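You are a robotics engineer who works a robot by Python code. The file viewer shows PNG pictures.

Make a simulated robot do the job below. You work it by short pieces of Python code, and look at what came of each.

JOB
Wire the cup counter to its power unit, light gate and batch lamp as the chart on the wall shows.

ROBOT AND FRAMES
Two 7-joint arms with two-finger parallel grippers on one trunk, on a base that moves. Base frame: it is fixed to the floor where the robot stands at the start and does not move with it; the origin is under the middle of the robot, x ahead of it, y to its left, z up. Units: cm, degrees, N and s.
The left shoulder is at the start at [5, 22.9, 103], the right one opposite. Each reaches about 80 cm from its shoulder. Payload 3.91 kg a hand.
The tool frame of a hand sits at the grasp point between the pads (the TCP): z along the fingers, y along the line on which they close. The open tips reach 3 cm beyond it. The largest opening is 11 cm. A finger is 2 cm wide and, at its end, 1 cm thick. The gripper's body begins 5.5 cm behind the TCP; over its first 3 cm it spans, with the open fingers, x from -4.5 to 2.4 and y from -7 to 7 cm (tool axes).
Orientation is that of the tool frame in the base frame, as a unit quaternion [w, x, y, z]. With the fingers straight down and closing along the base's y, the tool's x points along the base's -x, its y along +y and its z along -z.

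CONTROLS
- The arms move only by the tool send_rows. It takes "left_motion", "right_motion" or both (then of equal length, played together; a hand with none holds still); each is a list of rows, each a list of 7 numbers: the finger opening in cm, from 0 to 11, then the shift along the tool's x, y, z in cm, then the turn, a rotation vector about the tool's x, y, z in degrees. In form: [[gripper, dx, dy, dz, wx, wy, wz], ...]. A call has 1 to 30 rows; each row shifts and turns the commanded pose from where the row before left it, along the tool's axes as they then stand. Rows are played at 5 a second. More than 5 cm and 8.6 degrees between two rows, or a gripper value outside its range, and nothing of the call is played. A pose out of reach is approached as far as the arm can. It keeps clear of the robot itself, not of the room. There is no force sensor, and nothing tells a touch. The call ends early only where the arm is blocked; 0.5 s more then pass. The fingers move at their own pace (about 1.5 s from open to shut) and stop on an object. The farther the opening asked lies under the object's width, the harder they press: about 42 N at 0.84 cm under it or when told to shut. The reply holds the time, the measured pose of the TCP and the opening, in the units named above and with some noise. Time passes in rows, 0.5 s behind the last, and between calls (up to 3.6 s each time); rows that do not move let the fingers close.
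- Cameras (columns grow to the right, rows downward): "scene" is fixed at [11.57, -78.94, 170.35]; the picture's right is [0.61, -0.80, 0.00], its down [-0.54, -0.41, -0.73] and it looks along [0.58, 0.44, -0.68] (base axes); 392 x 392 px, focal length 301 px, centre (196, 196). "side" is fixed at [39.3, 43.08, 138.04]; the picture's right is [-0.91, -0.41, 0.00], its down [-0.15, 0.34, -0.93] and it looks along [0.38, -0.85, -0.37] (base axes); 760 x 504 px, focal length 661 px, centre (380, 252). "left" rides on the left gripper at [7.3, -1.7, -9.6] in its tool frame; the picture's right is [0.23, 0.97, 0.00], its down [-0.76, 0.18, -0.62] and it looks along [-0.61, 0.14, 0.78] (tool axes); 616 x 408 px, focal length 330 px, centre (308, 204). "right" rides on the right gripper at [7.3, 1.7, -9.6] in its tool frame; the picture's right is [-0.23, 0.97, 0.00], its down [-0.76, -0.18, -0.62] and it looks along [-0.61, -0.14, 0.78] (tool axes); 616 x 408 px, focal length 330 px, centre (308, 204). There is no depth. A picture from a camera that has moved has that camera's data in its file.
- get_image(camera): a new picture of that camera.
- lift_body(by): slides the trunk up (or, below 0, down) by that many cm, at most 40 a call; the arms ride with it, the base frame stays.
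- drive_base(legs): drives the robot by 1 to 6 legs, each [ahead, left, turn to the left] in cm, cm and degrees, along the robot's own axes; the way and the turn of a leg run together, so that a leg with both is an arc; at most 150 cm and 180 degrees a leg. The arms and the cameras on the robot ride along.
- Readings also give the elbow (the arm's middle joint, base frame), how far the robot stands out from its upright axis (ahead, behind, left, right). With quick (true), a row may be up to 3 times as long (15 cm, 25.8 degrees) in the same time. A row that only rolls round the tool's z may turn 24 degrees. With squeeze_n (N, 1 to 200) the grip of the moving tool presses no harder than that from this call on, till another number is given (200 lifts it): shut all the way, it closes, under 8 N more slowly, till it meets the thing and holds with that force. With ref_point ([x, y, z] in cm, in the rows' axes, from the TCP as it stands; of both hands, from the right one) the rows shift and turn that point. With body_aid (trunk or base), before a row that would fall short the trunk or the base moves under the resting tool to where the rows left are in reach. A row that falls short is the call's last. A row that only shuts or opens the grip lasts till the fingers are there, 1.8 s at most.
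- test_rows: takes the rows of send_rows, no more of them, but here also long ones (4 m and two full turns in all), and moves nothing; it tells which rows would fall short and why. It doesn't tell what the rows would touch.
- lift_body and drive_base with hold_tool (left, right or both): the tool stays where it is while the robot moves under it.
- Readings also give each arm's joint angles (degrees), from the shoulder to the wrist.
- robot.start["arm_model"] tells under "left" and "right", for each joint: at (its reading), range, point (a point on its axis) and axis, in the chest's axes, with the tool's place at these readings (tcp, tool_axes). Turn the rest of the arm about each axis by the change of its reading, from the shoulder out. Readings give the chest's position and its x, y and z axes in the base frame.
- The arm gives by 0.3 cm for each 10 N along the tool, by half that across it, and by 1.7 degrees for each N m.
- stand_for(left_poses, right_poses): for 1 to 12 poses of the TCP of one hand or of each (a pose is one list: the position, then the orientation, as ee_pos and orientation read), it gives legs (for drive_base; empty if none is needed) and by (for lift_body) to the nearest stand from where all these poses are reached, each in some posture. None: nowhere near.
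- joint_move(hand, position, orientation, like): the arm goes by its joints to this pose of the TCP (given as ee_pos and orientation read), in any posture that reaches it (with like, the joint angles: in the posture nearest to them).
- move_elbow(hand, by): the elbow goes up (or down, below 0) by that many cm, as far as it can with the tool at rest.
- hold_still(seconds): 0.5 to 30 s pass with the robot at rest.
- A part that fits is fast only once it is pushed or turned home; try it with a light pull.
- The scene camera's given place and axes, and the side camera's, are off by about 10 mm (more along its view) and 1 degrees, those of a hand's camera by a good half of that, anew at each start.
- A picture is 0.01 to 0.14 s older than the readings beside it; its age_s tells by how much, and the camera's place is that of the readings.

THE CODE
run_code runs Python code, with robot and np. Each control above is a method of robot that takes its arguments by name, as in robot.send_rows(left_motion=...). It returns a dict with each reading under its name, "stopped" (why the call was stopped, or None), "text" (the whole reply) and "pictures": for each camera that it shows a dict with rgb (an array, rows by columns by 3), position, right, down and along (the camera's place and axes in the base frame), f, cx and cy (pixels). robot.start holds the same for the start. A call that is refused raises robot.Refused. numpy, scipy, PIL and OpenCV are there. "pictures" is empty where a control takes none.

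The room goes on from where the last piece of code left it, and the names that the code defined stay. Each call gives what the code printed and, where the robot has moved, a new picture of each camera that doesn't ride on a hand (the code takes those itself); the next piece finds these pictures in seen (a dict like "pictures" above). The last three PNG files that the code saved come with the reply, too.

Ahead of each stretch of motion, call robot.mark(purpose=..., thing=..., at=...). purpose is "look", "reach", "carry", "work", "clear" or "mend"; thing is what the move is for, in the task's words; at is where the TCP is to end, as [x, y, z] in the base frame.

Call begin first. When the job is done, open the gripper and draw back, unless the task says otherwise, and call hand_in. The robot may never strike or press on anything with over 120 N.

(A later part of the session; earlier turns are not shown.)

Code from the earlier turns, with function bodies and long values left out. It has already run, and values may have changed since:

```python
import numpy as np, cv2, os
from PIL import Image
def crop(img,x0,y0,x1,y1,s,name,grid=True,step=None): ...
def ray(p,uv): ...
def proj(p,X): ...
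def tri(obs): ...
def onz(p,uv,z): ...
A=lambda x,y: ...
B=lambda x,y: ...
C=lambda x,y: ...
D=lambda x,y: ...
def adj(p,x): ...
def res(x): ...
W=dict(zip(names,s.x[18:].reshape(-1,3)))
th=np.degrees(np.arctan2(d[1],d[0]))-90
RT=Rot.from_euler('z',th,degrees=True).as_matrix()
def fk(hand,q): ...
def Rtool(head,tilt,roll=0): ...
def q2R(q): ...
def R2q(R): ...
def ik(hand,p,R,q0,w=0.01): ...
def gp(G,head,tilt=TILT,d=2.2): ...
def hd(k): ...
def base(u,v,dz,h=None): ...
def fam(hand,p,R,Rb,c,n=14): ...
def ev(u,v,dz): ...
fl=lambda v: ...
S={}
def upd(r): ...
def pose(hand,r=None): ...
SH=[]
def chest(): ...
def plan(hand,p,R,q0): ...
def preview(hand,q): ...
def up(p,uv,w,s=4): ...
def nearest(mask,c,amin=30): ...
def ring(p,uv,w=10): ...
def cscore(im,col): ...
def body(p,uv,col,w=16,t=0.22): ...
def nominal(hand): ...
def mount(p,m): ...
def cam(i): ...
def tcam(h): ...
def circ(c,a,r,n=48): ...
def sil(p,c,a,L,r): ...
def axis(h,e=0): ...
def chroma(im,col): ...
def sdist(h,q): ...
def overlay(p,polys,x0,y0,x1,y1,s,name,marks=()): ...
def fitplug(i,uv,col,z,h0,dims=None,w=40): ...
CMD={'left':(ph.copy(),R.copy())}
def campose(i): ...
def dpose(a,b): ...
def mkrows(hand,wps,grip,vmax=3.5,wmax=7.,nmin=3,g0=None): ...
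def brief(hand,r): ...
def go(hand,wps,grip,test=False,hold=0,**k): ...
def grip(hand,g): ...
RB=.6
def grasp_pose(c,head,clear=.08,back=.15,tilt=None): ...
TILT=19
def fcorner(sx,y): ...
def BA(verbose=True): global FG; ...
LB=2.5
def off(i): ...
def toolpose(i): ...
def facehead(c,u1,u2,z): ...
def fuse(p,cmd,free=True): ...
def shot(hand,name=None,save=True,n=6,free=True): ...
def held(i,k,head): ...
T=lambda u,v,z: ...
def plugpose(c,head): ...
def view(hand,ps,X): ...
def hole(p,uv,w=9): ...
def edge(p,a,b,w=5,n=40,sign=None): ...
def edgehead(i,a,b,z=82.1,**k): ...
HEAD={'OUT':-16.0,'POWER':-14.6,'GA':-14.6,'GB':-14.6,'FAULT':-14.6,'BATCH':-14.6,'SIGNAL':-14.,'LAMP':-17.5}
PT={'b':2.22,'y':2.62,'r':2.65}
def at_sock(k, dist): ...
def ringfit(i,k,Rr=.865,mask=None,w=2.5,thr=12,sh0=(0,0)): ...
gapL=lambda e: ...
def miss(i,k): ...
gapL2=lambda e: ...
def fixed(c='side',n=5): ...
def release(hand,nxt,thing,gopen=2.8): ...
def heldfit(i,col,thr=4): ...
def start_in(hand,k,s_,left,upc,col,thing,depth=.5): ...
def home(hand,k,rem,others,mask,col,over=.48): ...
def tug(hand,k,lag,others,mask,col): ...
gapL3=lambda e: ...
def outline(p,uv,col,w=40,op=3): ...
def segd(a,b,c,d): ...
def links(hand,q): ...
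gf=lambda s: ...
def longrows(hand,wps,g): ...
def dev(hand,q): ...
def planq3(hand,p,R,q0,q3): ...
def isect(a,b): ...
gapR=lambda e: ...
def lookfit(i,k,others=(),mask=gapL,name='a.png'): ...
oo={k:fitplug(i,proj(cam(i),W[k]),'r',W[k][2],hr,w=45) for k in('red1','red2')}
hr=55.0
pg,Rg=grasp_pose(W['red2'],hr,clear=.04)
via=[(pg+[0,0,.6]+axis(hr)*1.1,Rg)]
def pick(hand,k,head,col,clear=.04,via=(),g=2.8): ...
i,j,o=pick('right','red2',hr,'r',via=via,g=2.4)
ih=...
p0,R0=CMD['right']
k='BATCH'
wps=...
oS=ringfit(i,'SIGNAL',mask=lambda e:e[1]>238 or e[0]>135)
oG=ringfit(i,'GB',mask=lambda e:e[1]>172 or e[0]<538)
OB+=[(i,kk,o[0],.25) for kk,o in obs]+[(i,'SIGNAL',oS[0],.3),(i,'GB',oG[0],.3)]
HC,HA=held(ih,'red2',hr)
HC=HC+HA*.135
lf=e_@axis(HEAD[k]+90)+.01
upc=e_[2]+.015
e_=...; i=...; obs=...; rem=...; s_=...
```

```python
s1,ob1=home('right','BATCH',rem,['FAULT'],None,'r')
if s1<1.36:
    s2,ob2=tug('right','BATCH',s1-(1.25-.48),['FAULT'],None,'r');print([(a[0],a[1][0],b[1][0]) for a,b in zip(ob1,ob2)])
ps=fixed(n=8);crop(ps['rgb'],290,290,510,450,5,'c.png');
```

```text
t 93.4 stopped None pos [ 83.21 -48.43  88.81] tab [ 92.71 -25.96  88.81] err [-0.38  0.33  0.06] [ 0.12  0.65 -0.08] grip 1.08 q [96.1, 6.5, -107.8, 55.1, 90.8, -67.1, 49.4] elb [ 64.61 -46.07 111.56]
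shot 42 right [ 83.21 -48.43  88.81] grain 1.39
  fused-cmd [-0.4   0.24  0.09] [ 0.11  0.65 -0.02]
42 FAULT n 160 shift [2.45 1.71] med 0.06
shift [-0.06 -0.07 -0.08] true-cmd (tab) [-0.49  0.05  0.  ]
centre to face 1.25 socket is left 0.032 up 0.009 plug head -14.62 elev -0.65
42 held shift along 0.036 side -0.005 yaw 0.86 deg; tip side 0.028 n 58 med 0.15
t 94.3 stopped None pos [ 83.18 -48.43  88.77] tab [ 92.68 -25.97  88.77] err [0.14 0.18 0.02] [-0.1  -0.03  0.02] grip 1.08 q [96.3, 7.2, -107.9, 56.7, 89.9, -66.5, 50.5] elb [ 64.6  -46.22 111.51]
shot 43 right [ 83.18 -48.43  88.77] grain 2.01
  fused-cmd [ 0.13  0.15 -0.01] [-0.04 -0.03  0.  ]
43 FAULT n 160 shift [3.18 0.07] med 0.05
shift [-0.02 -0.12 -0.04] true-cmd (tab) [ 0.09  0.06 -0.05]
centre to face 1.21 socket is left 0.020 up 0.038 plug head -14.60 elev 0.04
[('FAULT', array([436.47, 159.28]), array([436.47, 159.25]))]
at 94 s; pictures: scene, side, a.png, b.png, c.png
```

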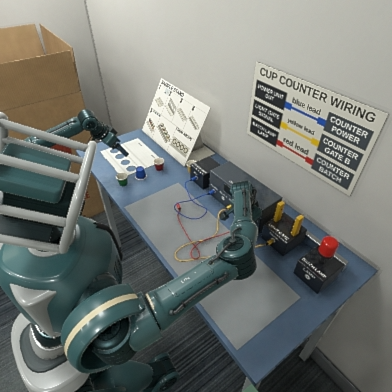

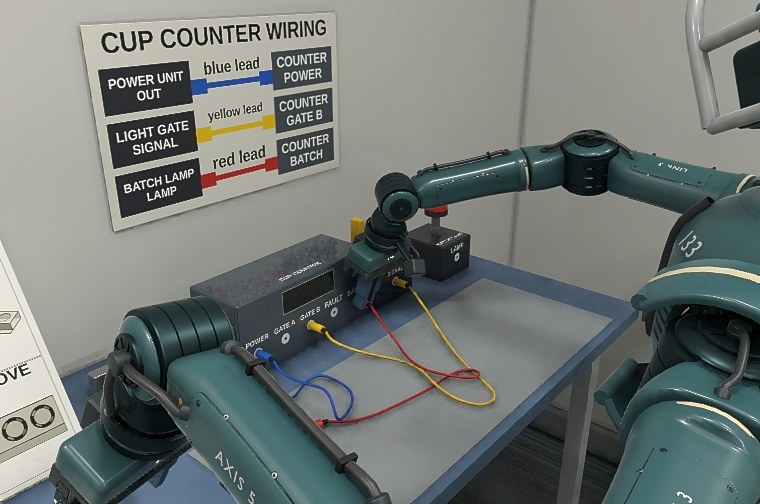

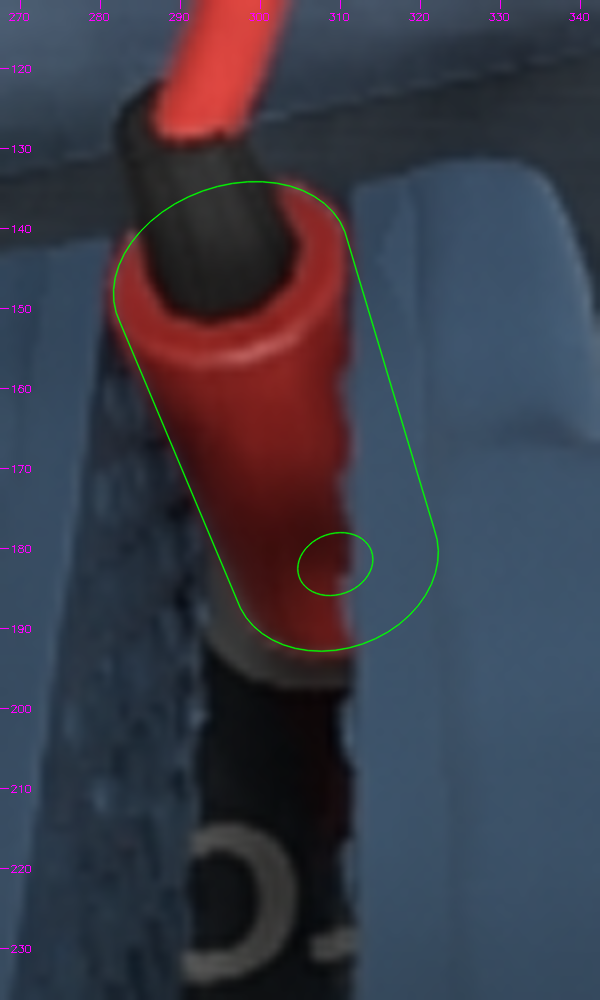

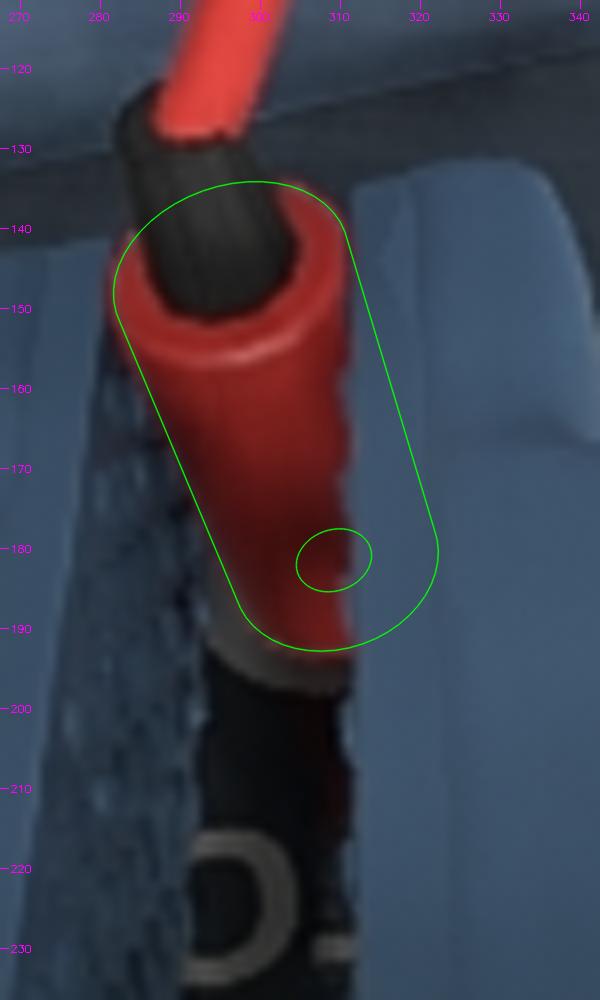

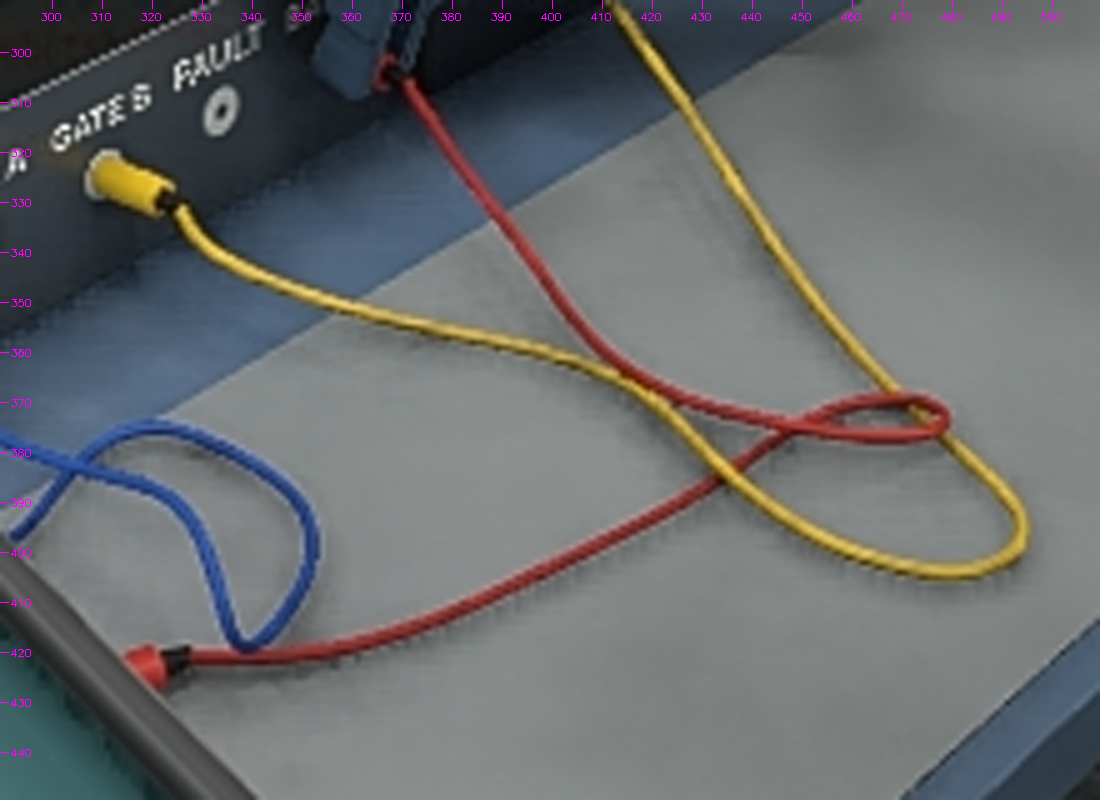

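```python
o=fitplug(37,(200,108),'r',W['red1'][2],55,dims=(2.5,.6),w=45);print(W['red1'])
hr=55.2
pg,Rg=grasp_pose(W['red1'],hr,clear=.05)
pre=(pg+[0,0,2.4]+axis(hr)*2.0,Rg)
p0,R0=CMD['right'];pu=p0-R0[:,2]*4.5
wps=[(pu,R0),(T(84,-15,96),Rtool(th+25,TILT)),(T(79.8,-3,95),Rtool(th+60,TILT)),(pre[0]+[0,0,4.5]-axis(hr)*.3,Rg),pre]
print(pre[0]@RT)
go('right',wps+[(pg+[0,0,.6]+axis(hr)*1.3,Rg),(pg,Rg),(pg+[0,0,.7]+axis(hr)*1.2,Rg),(pg+[0,0,1.2]+T(-7,1.5,0),Rg)],2.4,test=True)
```

```text
37 r c [ 77.08 -19.72  82.76] head 54.02 dims [2.5 0.6] med 1.17
[ 77.4  -19.25  82.76]
[80.06  1.65 87.76]
19 right hand would fall short: row 14 (row 14: joint 2 at its end (1 is at the shoulder); short by 2.8 cm and 0.0 degrees; another posture of the arm reaches the last pose; with body_aid the robot looks for a place from which the rows are in reach)
at 94 s; pictures: scene, side
```

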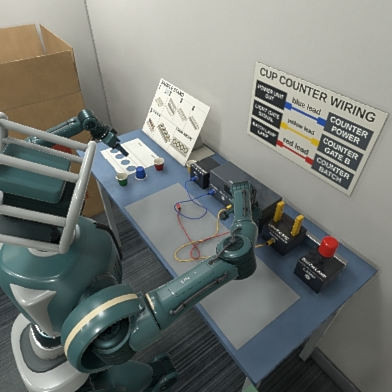

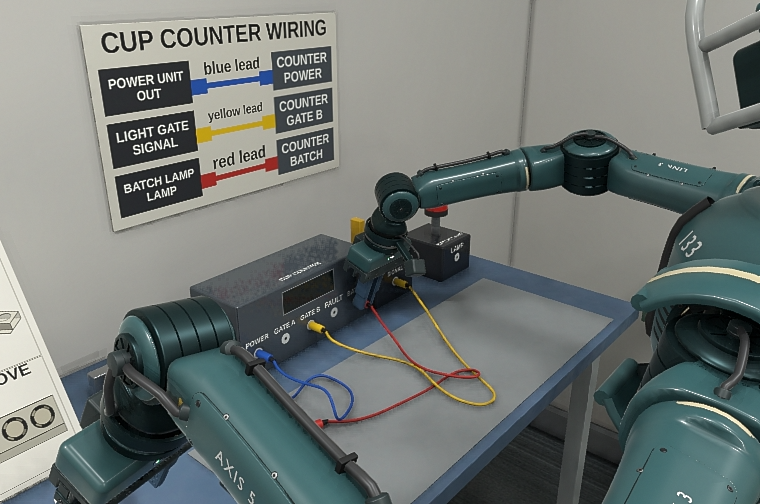

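```python
def tippose(tip,head,tilt):
    R=Rtool(head,tilt);return np.array(tip)-R[:,2]*3.0,R
tipg=pg+Rg[:,2]*3.0
for tl in(24,27,30):
    pre=tippose(tipg+[0,0,2.4]+axis(hr)*2.2,hr,tl)
    wps=[(pu,R0),(T(84,-15,96),Rtool(th+25,TILT+3)),(T(79.8,-3.5,95),Rtool(th+60,tl)),(pre[0]+[0,0,4.5]-axis(hr)*.3,pre[1]),pre]
    rest=[tippose(tipg+[0,0,.6]+axis(hr)*1.3,hr,(tl+19)/2),(pg,Rg),tippose(tipg+[0,0,.8]+axis(hr)*1.2,hr,(tl+19)/2),tippose(tipg+[0,0,1.2]+T(-7,1.2,0),hr-3,(tl+19)/2),tippose(T(71,-6,88),th+55,19)]
    go('right',wps+rest,2.4,test=True)
    print([np.round(planq3('right',*w,S['right_joint angles'],-100)[0][1]) for w in wps[2:]+rest])
c=cam(37);H=sil(c,W['red1'],axis(hr),LB,RB);overlay(SH[37],[H.points[H.vertices]],160,60,250,160,8,'a.png',[proj(c,W['red1']+axis(hr)*2.62)]);
```

```text
22 every row is in reach
[np.float64(-9.0), np.float64(-19.0), np.float64(-20.0), np.float64(-21.0), np.float64(-20.0), np.float64(-20.0), np.float64(-14.0), np.float64(-1.0)]
22 every row is in reach
[np.float64(-7.0), np.float64(-17.0), np.float64(-18.0), np.float64(-19.0), np.float64(-20.0), np.float64(-19.0), np.float64(-13.0), np.float64(-1.0)]
23 every row is in reach
[np.float64(-5.0), np.float64(-14.0), np.float64(-15.0), np.float64(-18.0), np.float64(-20.0), np.float64(-17.0), np.float64(-12.0), np.float64(-1.0)]
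at 94 s; pictures: scene, side, a.png
```

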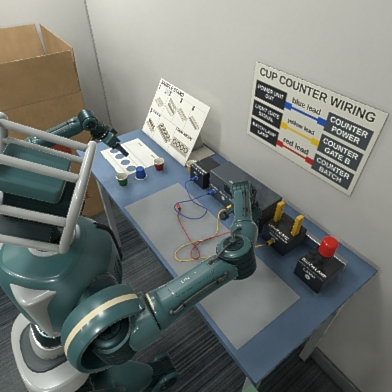

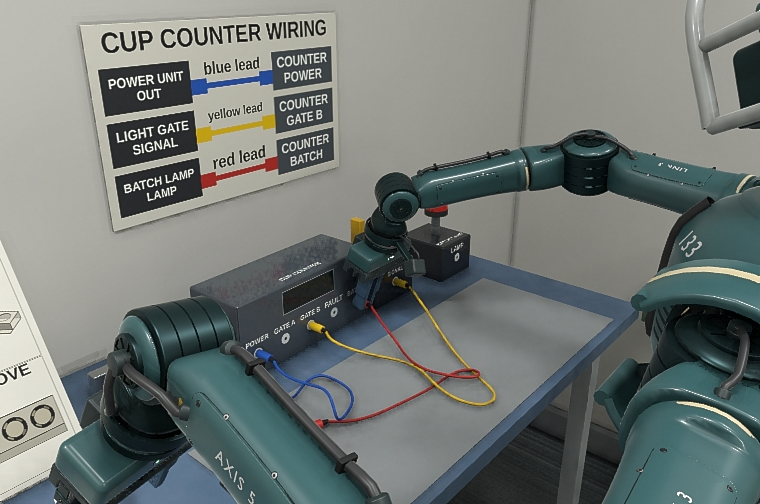

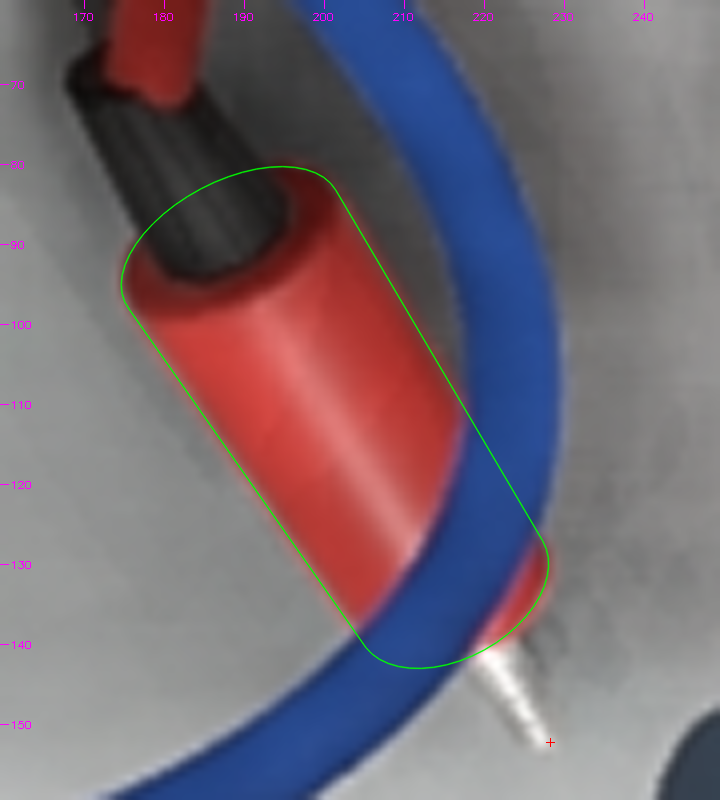

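```python
pu,R0=release('right',None,'red lead plug in COUNTER BATCH')
tl=25;pre=tippose(tipg+[0,0,2.4]+axis(hr)*2.2,hr,tl)
wps=[(pu,R0),(T(84,-15,96),Rtool(th+25,TILT+3)),(T(79.8,-3.5,95),Rtool(th+60,tl)),(pre[0]+[0,0,4.5]-axis(hr)*.3,pre[1]),pre]
robot.mark(purpose='reach',thing='second red lead plug',at=fl(pg))
go('right',wps,lambda s:2.8 if s<.25 else 2.4,vmax=3.5,wmax=7)
i=shot('right')
o=fitplug(i,proj(cam(i),W['red1']),'r',W['red1'][2],hr,w=45);print(W['red1'])
overlay(SH[i],[o[3]],200,20,390,200,6,'a.png',[o[2]]);
```

```text
t 94.9 stopped None pos [ 83.11 -48.69  88.56] tab [ 92.68 -26.24  88.56] err [ 0.07 -0.08 -0.19] [-0.1  -0.03  0.02] grip 2.79 q [96.2, 7.3, -108.0, 56.8, 89.8, -66.4, 50.5] elb [ 64.46 -46.09 111.64]
t 98.5 stopped None pos [ 77.98 -18.78  87.34] tab [80.2   1.42 87.34] err [ 0.13 -0.18 -0.3 ] [0.19 0.07 0.01] grip 2.38 q [87.3, -18.9, -95.8, 46.2, 94.5, -59.8, -6.6] elb [ 62.72 -32.02 107.51]
shot 44 right [ 77.98 -18.78  87.34] grain 6.93
  fused-cmd [ 0.07 -0.07 -0.14] [0.13 0.06 0.03]
44 r c [ 77.4  -19.1   82.76] head 54.27 dims [2.48 0.61] med 0.21
[ 77.4  -19.25  82.76]
at 99 s; pictures: scene, side, right.png, a.png
```

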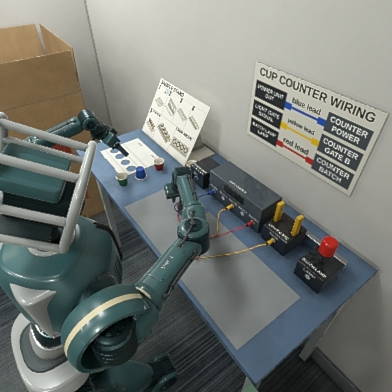

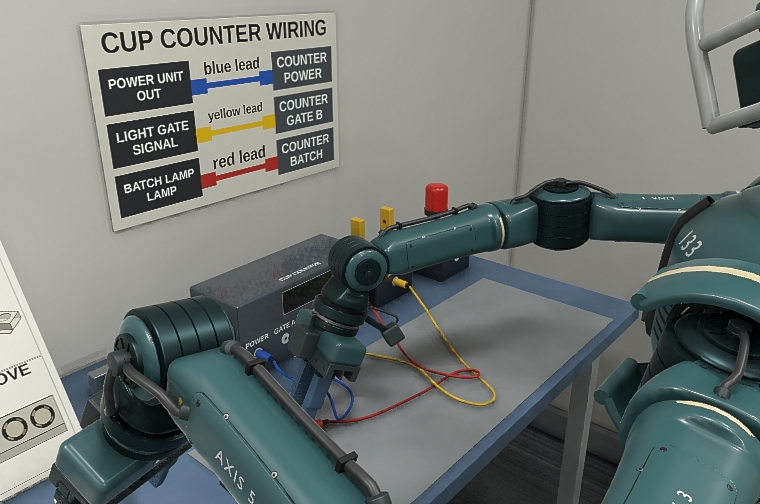

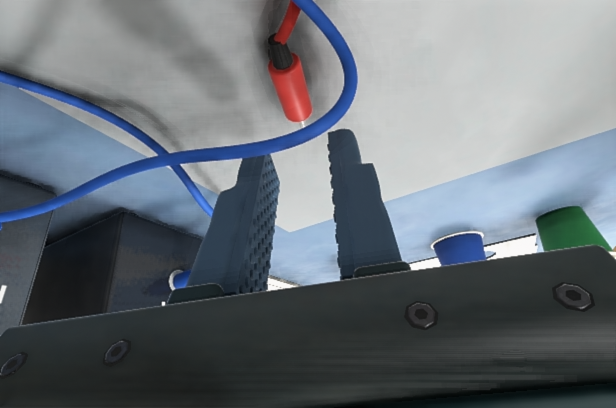

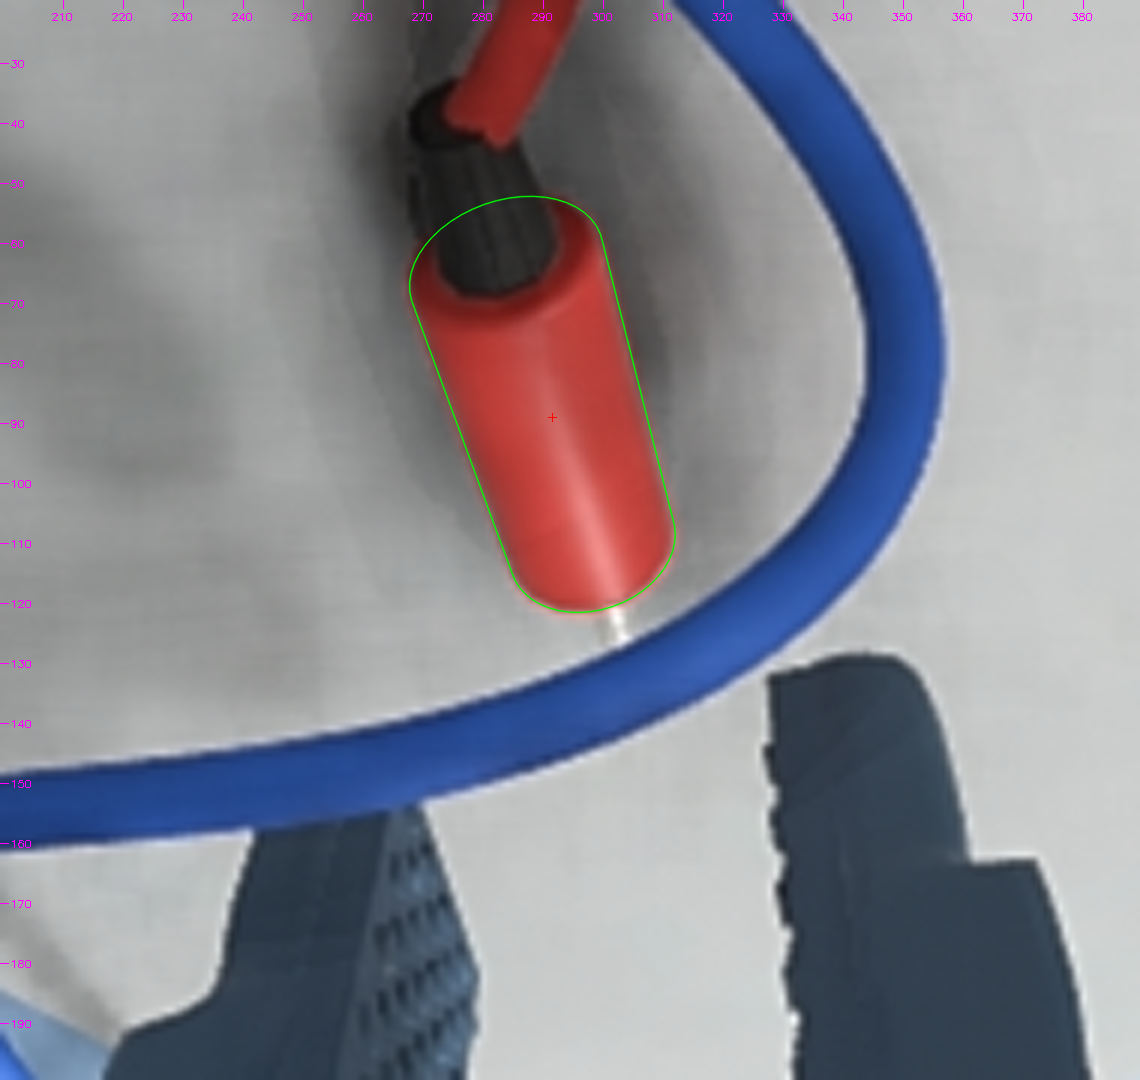

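```python
OB+=[(44,'red1',o[2],.3),(37,'red1',proj(cam(37),W['red1'])+[-.2,0],.6)];BA(['red1']);hr=54.6
pg,Rg=grasp_pose(W['red1'],hr,clear=.06);tipg=pg+Rg[:,2]*3.0
via=[tippose(tipg+[0,0,.7]+axis(hr)*1.3,hr,22)]
i,j,o=pick('right','red1',hr,'r',clear=.06,via=via,g=2.4)
if j:
    OB.append((i,'red1',o[2],.3));BA(['red1','LAMP']);HC,HA=held(i,'red1',hr);hx=heldfit(j,'r');ih=i
    Image.fromarray(SH[j]['rgb']).save('c.png')
```

```text
rms 0.43 MT {'left': array([-0.17,  0.58,  0.37, -0.24,  0.65, -0.21]), 'right': array([ 0.26,  0.05,  0.48,  0.54, -0.02, -0.43])} FG [0.97 2.92 0.06]
red1 [ 77.38 -19.22  82.8 ] [79.72  0.85 82.8 ] [0.05 0.04 0.09]
DS {37: array([-0.  ,  0.03, -0.  ,  0.01,  0.  ,  0.02]), 38: array([-0.01,  0.03,  0.02,  0.02, -0.  ,  0.01]), 40: array([-0.02,  0.03, -0.02,  0.05,  0.01,  0.  ]), 44: array([ 0.01, -0.07, -0.02, -0.03, -0.  , -0.02])}
fingers 0.74
t 100.1 stopped None pos [ 76.81 -20.15  85.46] tab [79.41 -0.2  85.46] err [ 0.08 -0.02  0.03] [ 0.36 -0.12  0.  ] grip 2.38 q [86.4, -18.9, -97.5, 46.5, 93.8, -63.8, -5.3] elb [ 62.61 -32.2  107.06]
shot 45 right [ 76.81 -20.15  85.46] grain 3.28
  fused-cmd [ 0.04 -0.07 -0.03] [ 0.26 -0.06  0.02]
45 r c [ 77.48 -19.22  82.8 ] head 54.39 dims [2.47 0.63] med 0.15
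t 100.6 stopped None pos [ 76.81 -20.16  85.45] tab [79.41 -0.21 85.45] err [ 0.08 -0.03  0.02] [ 0.36 -0.12  0.  ] grip 1.09 q [86.4, -18.9, -97.5, 46.5, 93.8, -63.8, -5.3] elb [ 62.61 -32.2  107.06]
shot 46 right [ 76.81 -20.16  85.45] grain 8.73
  fused-cmd [ 0.08 -0.14 -0.01] [ 0.31 -0.06  0.03]
rms 0.43 MT {'left': array([-0.17,  0.58,  0.37, -0.24,  0.65, -0.21]), 'right': array([ 0.27,  0.05,  0.49,  0.54, -0.02, -0.43])} FG [0.97 2.92 0.06]
LAMP [ 75.43 -75.    86.12] [ 91.86 -53.63  86.12] [0.04 0.06 0.09]
red1 [ 77.4  -19.22  82.8 ] [79.75  0.85 82.8 ] [0.04 0.04 0.09]
DS {38: array([ 0.  ,  0.03,  0.02,  0.02, -0.01,  0.01]), 40: array([-0.02,  0.03, -0.02,  0.05,  0.01, -0.  ]), 44: array([ 0.03, -0.08, -0.01, -0.03, -0.01, -0.03]), 45: array([-0.04,  0.01, -0.02, -0.  ,  0.02,  0.02])}
fingers 0.74
held [-0.26  0.    2.83] [-0.94  0.    0.33] tilt 19.23384695504328
46 held shift along 0.021 side 0.004 yaw 0.10 deg; tip side 0.008 n 58 med 0.08
at 101 s; pictures: scene, side, b.png, a.png, c.png
```

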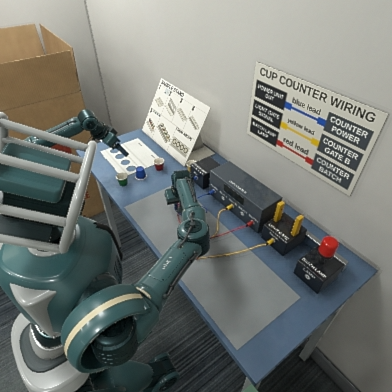

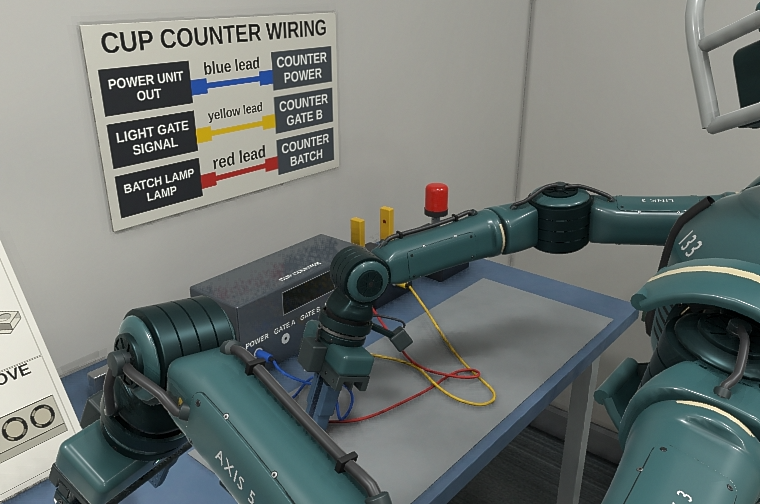

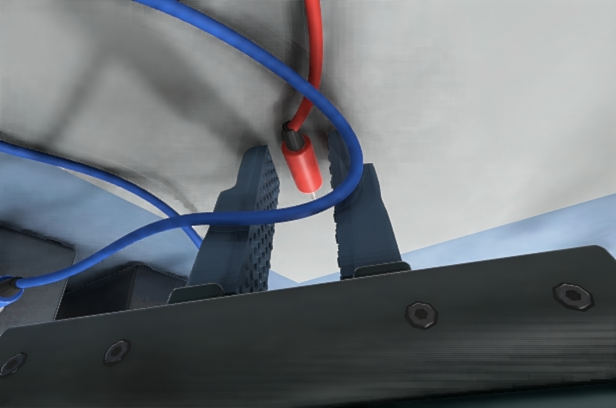

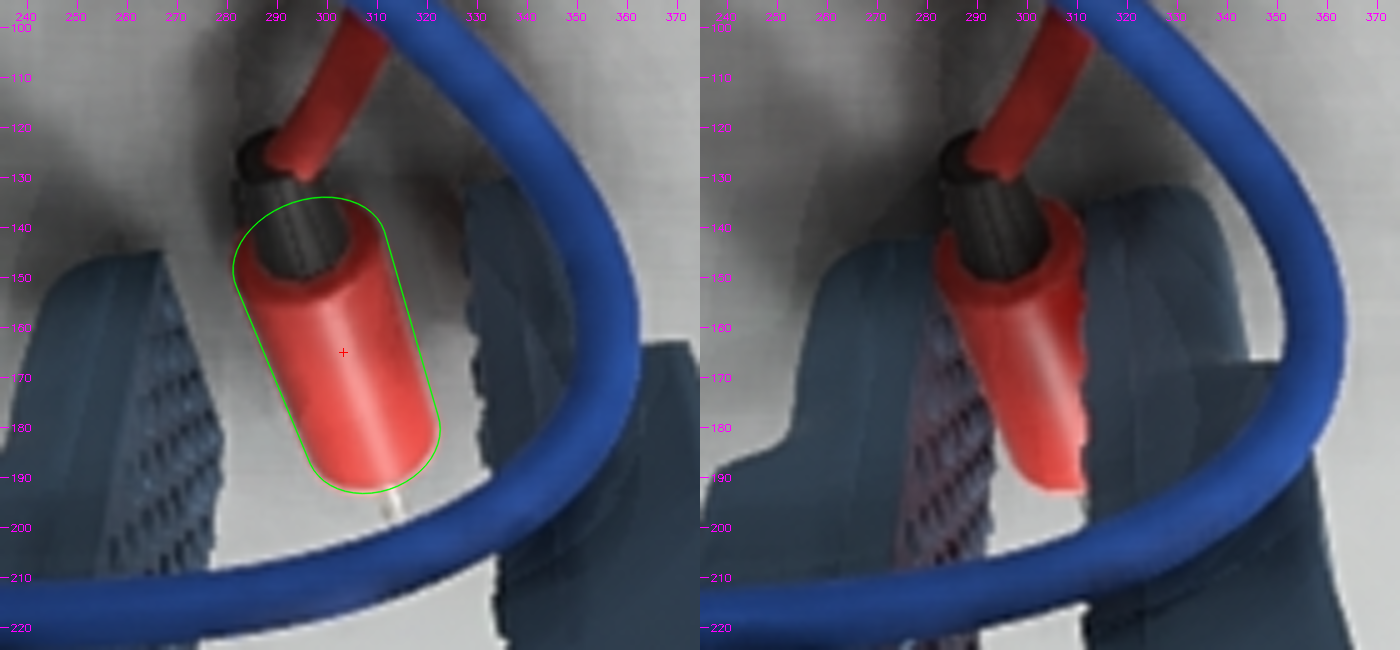

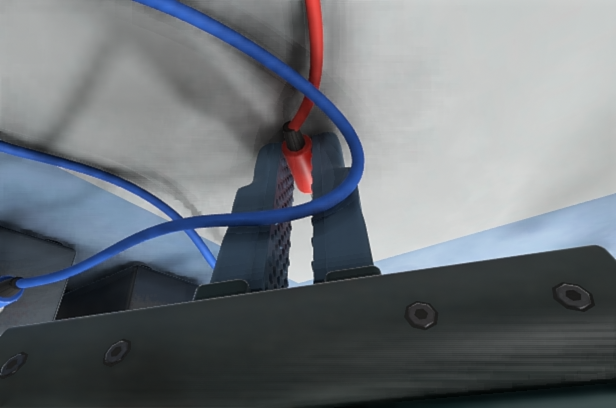

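```python
p0,R0=CMD['right'];k='LAMP'
robot.mark(purpose='carry',thing='red lead plug to BATCH LAMP socket LAMP',at=fl(at_sock(k,1.25)[0]))
wps=[tippose(tipg+[0,0,.5]+T(-.6,.8,0),hr,20),tippose(tipg+[0,0,.6]+T(-4,1.1,0),hr,21),tippose(tipg+[0,0,1.0]+T(-7.5,.3,0),hr-4,20),plugpose(T(71,-6,87.5),th+54),plugpose(T(73.5,-15,90),th+35),plugpose(T(77,-26,90.3),th+15)]
go('right',wps,0,vmax=2.2,wmax=6,test=True)
go('right',wps,0,vmax=2.2,wmax=6)
i=shot('right')
ps=fixed(n=8);crop(ps['rgb'],240,270,520,450,4,'a.png')
pc=fixed('scene',8);crop(pc['rgb'],155,170,285,280,8,'b.png',);
```

```text
19 every row is in reach
t 104.7 stopped None pos [ 66.87 -44.54  92.86] tab [ 75.92 -26.3   92.86] err [ 0.05 -0.01 -0.02] [ 0.17 -0.1  -0.07] grip 1.07 q [108.8, 26.0, -108.1, 107.4, 85.5, -67.5, 66.8] elb [ 60.93 -55.97 117.45]
shot 47 right [ 66.87 -44.54  92.86] grain 4.05
  fused-cmd [ 0.04  0.01 -0.05] [ 0.17 -0.06 -0.09]
at 105 s; pictures: scene, side, right.png, a.png, b.png
```

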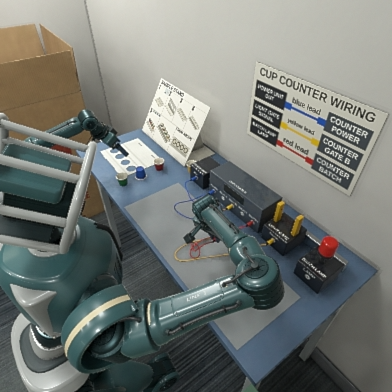

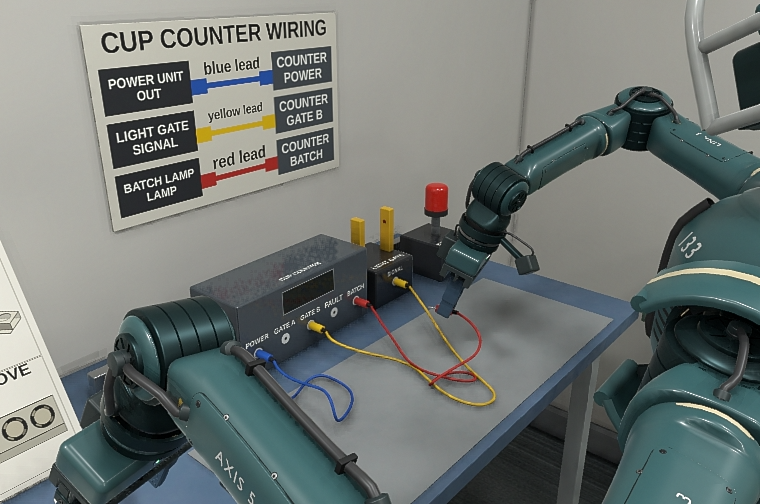

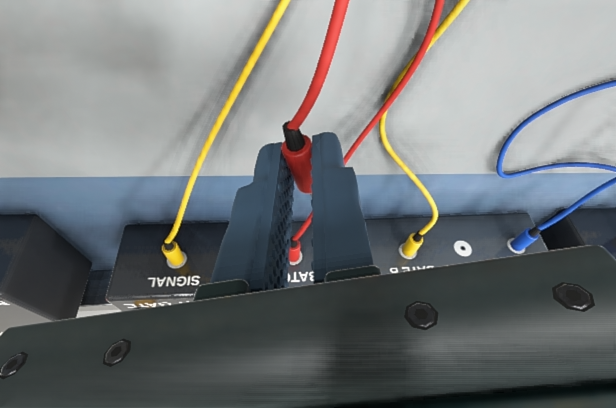

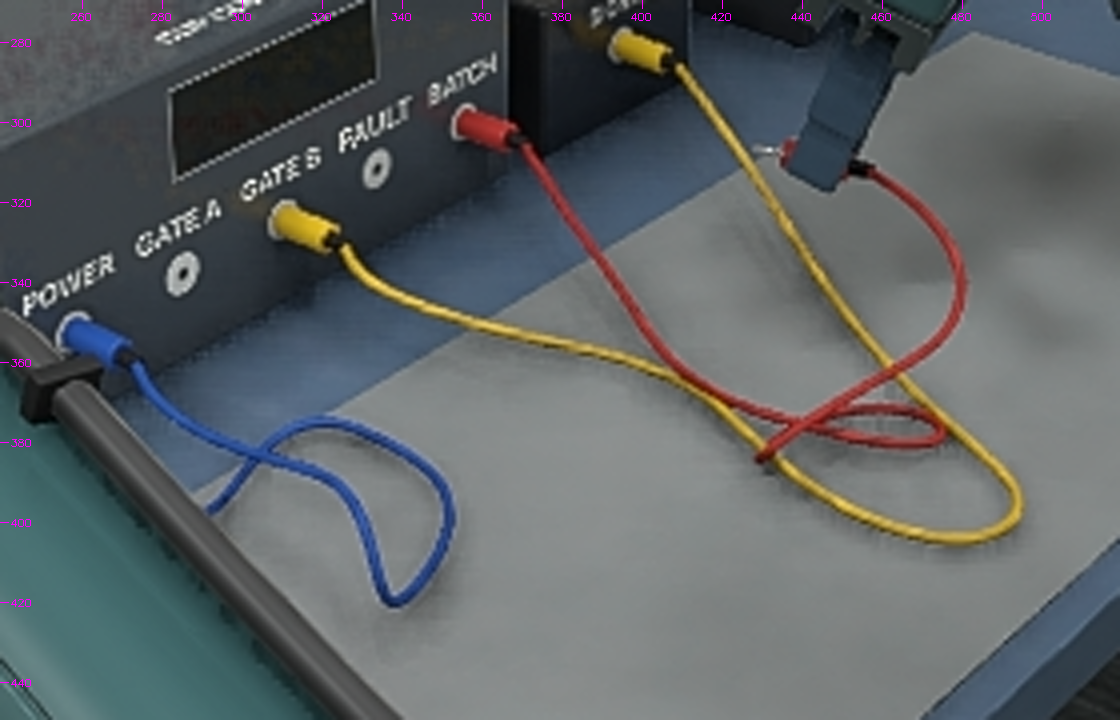

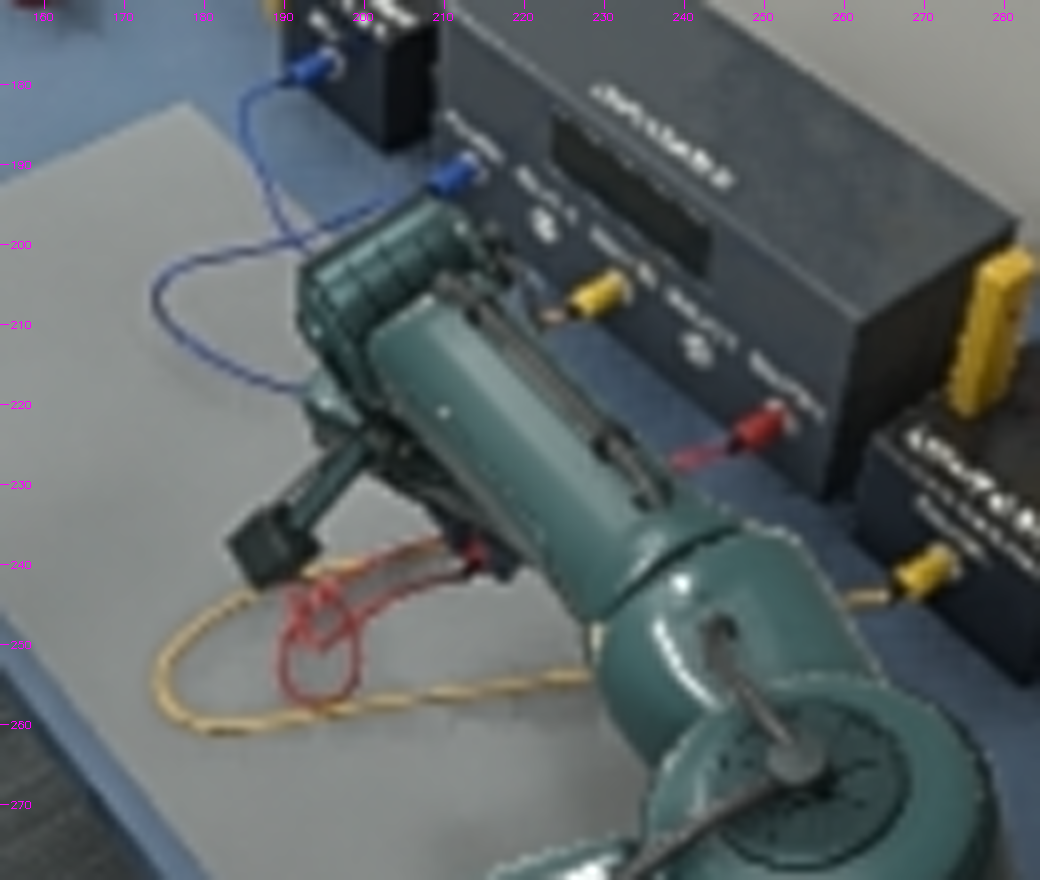

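```python
wps=[plugpose(T(80,-36,89.8),th+5),plugpose(T(85,-46.3,88),-16.3)]
print(view('right',wps[-1],W['LAMP']),view('right',wps[-1],W['SIGNAL']))
go('right',wps,0,vmax=2.2,wmax=6)
i=shot('right');il=i
ps=fixed(n=8);crop(ps['rgb'],280,240,540,430,4,'a.png')
heldfit(i,'r');oL=ringfit(i,'LAMP')
```

```text
[221.31 229.71] [481.81 203.37]
t 107.8 stopped None pos [ 69.54 -65.9   90.44] tab [ 83.87 -46.31  90.44] err [ 0.03 -0.05 -0.14] [-0.04 -0.07 -0.03] grip 1.07 q [106.0, 46.8, -112.9, 95.3, 84.8, -65.2, 50.8] elb [ 55.28 -64.86 114.36]
shot 48 right [ 69.54 -65.9   90.44] grain 1.7
  fused-cmd [ 0.02 -0.02 -0.1 ] [-0.   -0.04 -0.01]
48 held shift along 0.013 side -0.015 yaw -0.07 deg; tip side -0.018 n 58 med 0.13
48 LAMP n 105 shift [0.07 0.47] med 0.15
at 108 s; pictures: scene, side, right.png, a.png
```

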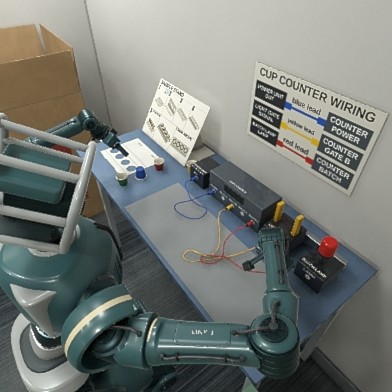

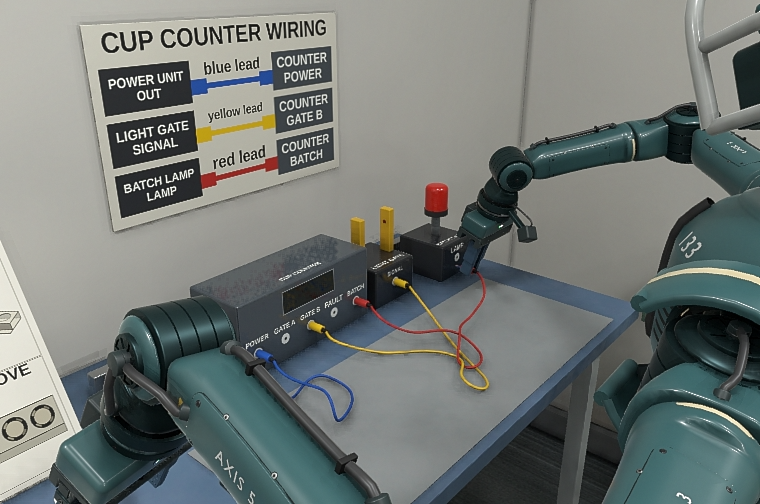

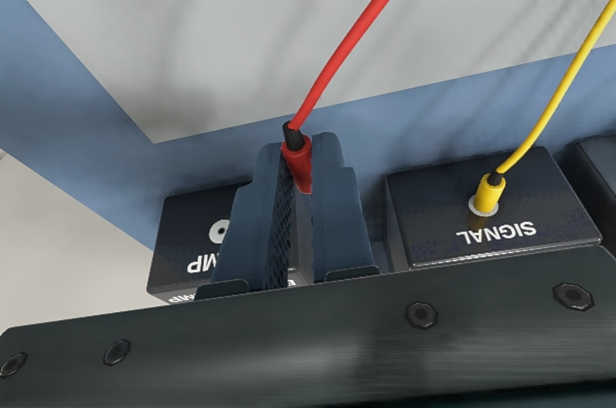

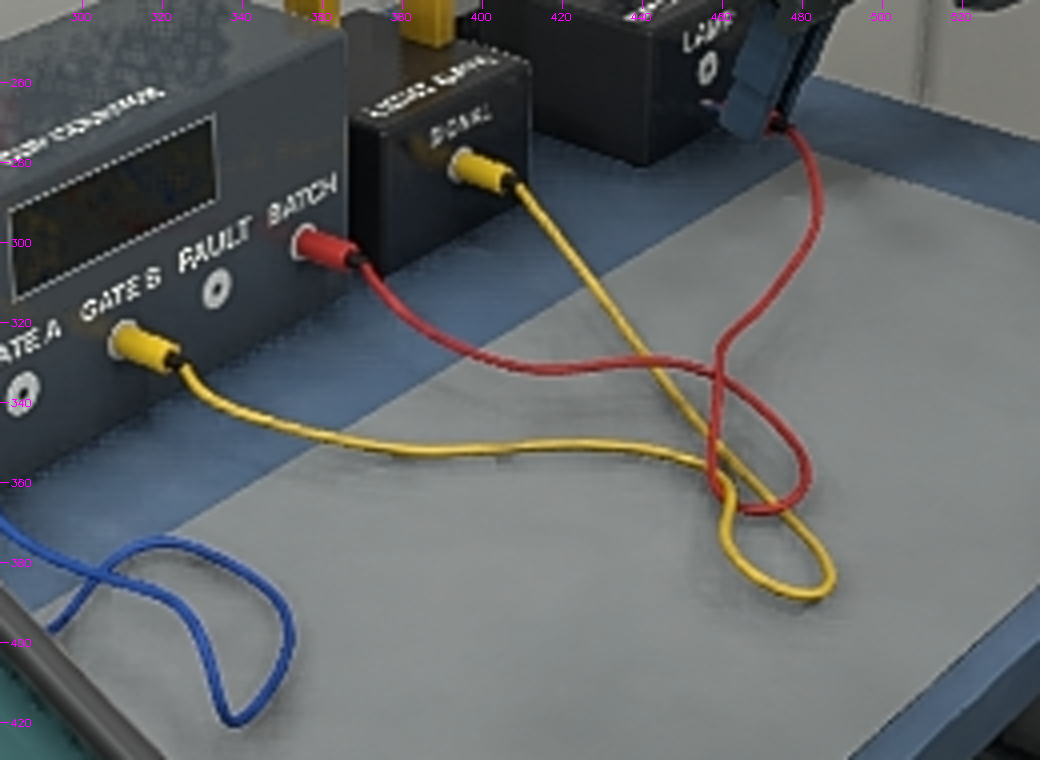

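```python
print('beacon',tri([(cam('side'),(436.7,197)),(cam('scene'),(328.3,246.5))])[0]@RT)
oL=ringfit(il,'LAMP',mask=lambda e:e[0]<219 or(e[0]<226 and e[1]<224));oS=ringfit(il,'SIGNAL',mask=lambda e:e[1]>205)
mc=isect(edge(SH[il],(165,140),(255,121),w=4),edge(SH[il],(60,38),(145,133),w=5));print(mc,proj(cam(il),W['mat_br']))
OB+=[(il,'LAMP',oL[0],.25),(il,'SIGNAL',oS[0],.3),(il,'mat_br',mc,.6)];BA(['LAMP','SIGNAL','red1']);HC,HA=held(ih,'red1',hr)
k='LAMP'
go('right',[plugpose(W[k]-axis(HEAD[k])*4.6+T(0,1.2,.3),HEAD[k]),at_sock(k,PT['r']+.6)],0,vmax=1.6,hold=1)
i=shot('right');s_,e_,obs=lookfit(i,k,[],mask=gapR);heldfit(i,'r');
```

```text
beacon [ 97.26 -53.8   97.6 ]
48 LAMP n 85 shift [0.04 0.49] med 0.15
48 SIGNAL n 80 shift [0.63 0.72] med 0.06
[153.42 143.75] [153.67 142.94]
rms 0.43 MT {'left': array([-0.17,  0.58,  0.37, -0.25,  0.65, -0.21]), 'right': array([ 0.27,  0.05,  0.49,  0.55, -0.03, -0.44])} FG [0.97 2.92 0.06]
LAMP [ 75.43 -75.    86.12] [ 91.86 -53.63  86.12] [0.04 0.05 0.09]
SIGNAL [ 82.34 -59.33  86.13] [ 94.61 -36.73  86.13] [0.03 0.03 0.09]
red1 [ 77.4  -19.22  82.8 ] [79.75  0.85 82.8 ] [0.04 0.04 0.09]
DS {40: array([-0.02,  0.03, -0.01,  0.05,  0.01,  0.  ]), 44: array([ 0.03, -0.08, -0.01, -0.03, -0.01, -0.03]), 45: array([-0.04,  0.01, -0.02, -0.  ,  0.02,  0.02]), 48: array([-0.  , -0.  , -0.03, -0.  ,  0.03, -0.  ])}
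fingers 0.76
held [-0.25  0.    2.83] [-0.94  0.    0.33] tilt 19.234219072417506
t 110.1 stopped None pos [ 71.1  -73.9   88.64] tab [ 87.39 -53.66  88.64] err [-0.08 -0.14 -0.06] [-0.04 -0.07 -0.03] grip 1.07 q [101.9, 49.2, -112.7, 82.3, 88.6, -61.5, 35.1] elb [ 54.56 -66.01 112.52]
shot 49 right [ 71.1  -73.9   88.64] grain 1.99
  fused-cmd [-0.03 -0.06 -0.03] [ 0.01 -0.01  0.04]
49 LAMP n 42 shift [2.15 0.39] med 0.06
shift [-0.06 -0.09 -0.03] true-cmd (tab) [-0.04 -0.17 -0.06]
centre to face 3.29 socket is left 0.166 up 0.058 plug head -16.26 elev 0.01
49 held shift along 0.028 side -0.009 yaw -0.25 deg; tip side -0.019 n 57 med 0.16
at 110 s; pictures: scene, side, right.png, a.png
```

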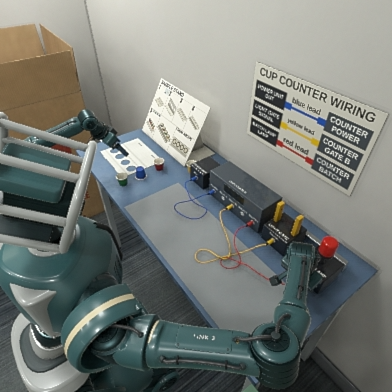

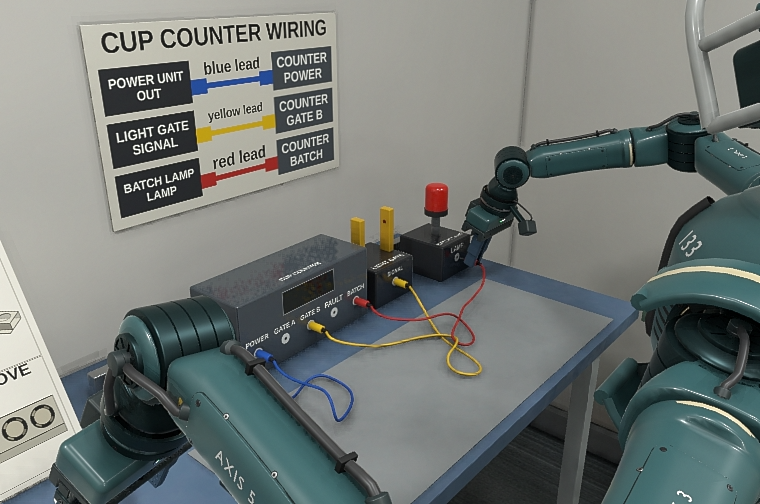

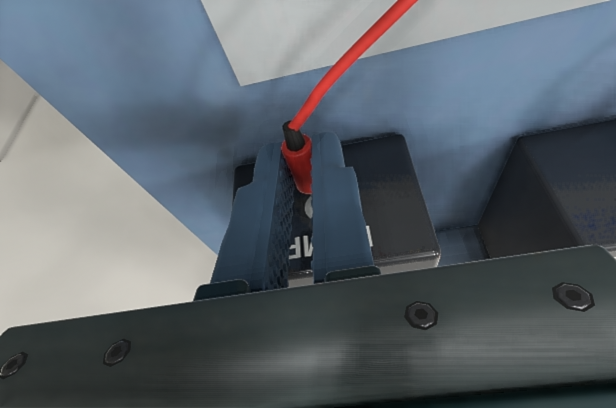

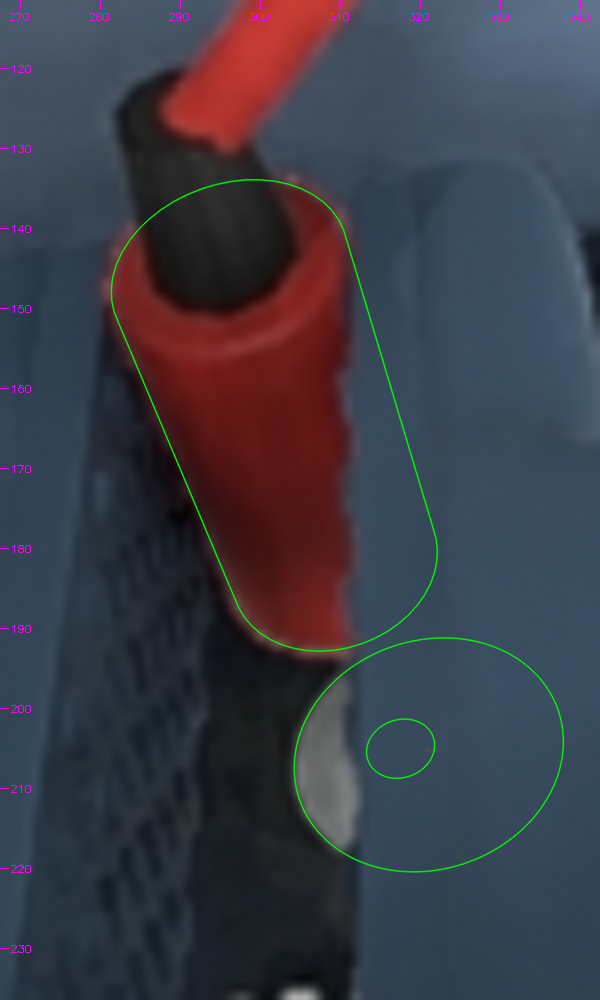

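```python
mc=isect(edge(SH[i],(250,84),(305,71),w=4),edge(SH[i],(206,10),(237,78),w=4));print(mc,proj(cam(i),W['mat_br']))
OB+=[(i,'LAMP',obs[0][1][0],.2),(i,'mat_br',mc,.5)];BA(['LAMP']);HC,HA=held(ih,'red1',hr);s_,e_=miss(i,k)
lf=e_@axis(HEAD[k]+90)+.01;upc=e_[2]+.005;print(lf,upc)
p0,R0=CMD['right'];n=axis(HEAD[k]);e=axis(HEAD[k]+90)*lf+np.array([0,0,upc]);d=s_-PT['r']+.55;rem=s_-d
robot.mark(purpose='work',thing='red lead plug into BATCH LAMP socket LAMP',at=fl(at_sock(k,1.25)[0]))
go('right',[(p0+e+n*.2,R0),(p0+e+n*d,R0)],0,vmax=.28)
i=shot('right',free=False,save=False);s_,e_,obs=lookfit(i,k,[],mask=gapR);heldfit(i,'r');print(rem)
```

```text
[240.73  86.41] [240.56  86.08]
rms 0.43 MT {'left': array([-0.17,  0.6 ,  0.35, -0.25,  0.65, -0.21]), 'right': array([ 0.26,  0.07,  0.48,  0.55, -0.  , -0.45])} FG [0.97 2.9  0.06]
LAMP [ 75.43 -74.95  86.16] [ 91.85 -53.59  86.16] [0.04 0.04 0.09]
DS {44: array([ 0.03, -0.07, -0.01, -0.03, -0.01, -0.03]), 45: array([-0.04,  0.01, -0.02, -0.  ,  0.02,  0.02]), 48: array([ 0.01,  0.01, -0.03,  0.  ,  0.02,  0.01]), 49: array([-0.04, -0.04, -0.01, -0.01,  0.03, -0.03])}
fingers 0.78
held [-0.25  0.    2.8 ] [-0.94  0.    0.33] tilt 19.235864268514078
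centre to face 3.29 socket is left 0.168 up 0.058 plug head -16.29 elev -0.02
0.17828052170826983 0.06291221524475532
t 111.9 stopped None pos [ 72.13 -73.96  88.67] tab [ 88.4  -53.46  88.67] err [-0.25 -0.04 -0.1 ] [0.08 0.15 0.1 ] grip 1.07 q [101.1, 47.2, -111.9, 78.9, 89.6, -61.9, 33.5] elb [ 55.54 -65.33 112.67]
shot 50 right [ 72.13 -73.96  88.67] grain 3.69
  fused-cmd [-0.24 -0.05 -0.07] [0.09 0.18 0.08]
50 LAMP n 39 shift [ 0.38 -0.81] med 0.05
shift [ 0.01 -0.03  0.03] true-cmd (tab) [-0.2  -0.13 -0.04]
centre to face 2.27 socket is left -0.007 up -0.006 plug head -16.22 elev -0.20
50 held shift along 0.007 side -0.009 yaw -0.16 deg; tip side -0.015 n 57 med 0.17
2.0999999999999996
at 112 s; pictures: scene, side, a.png
```

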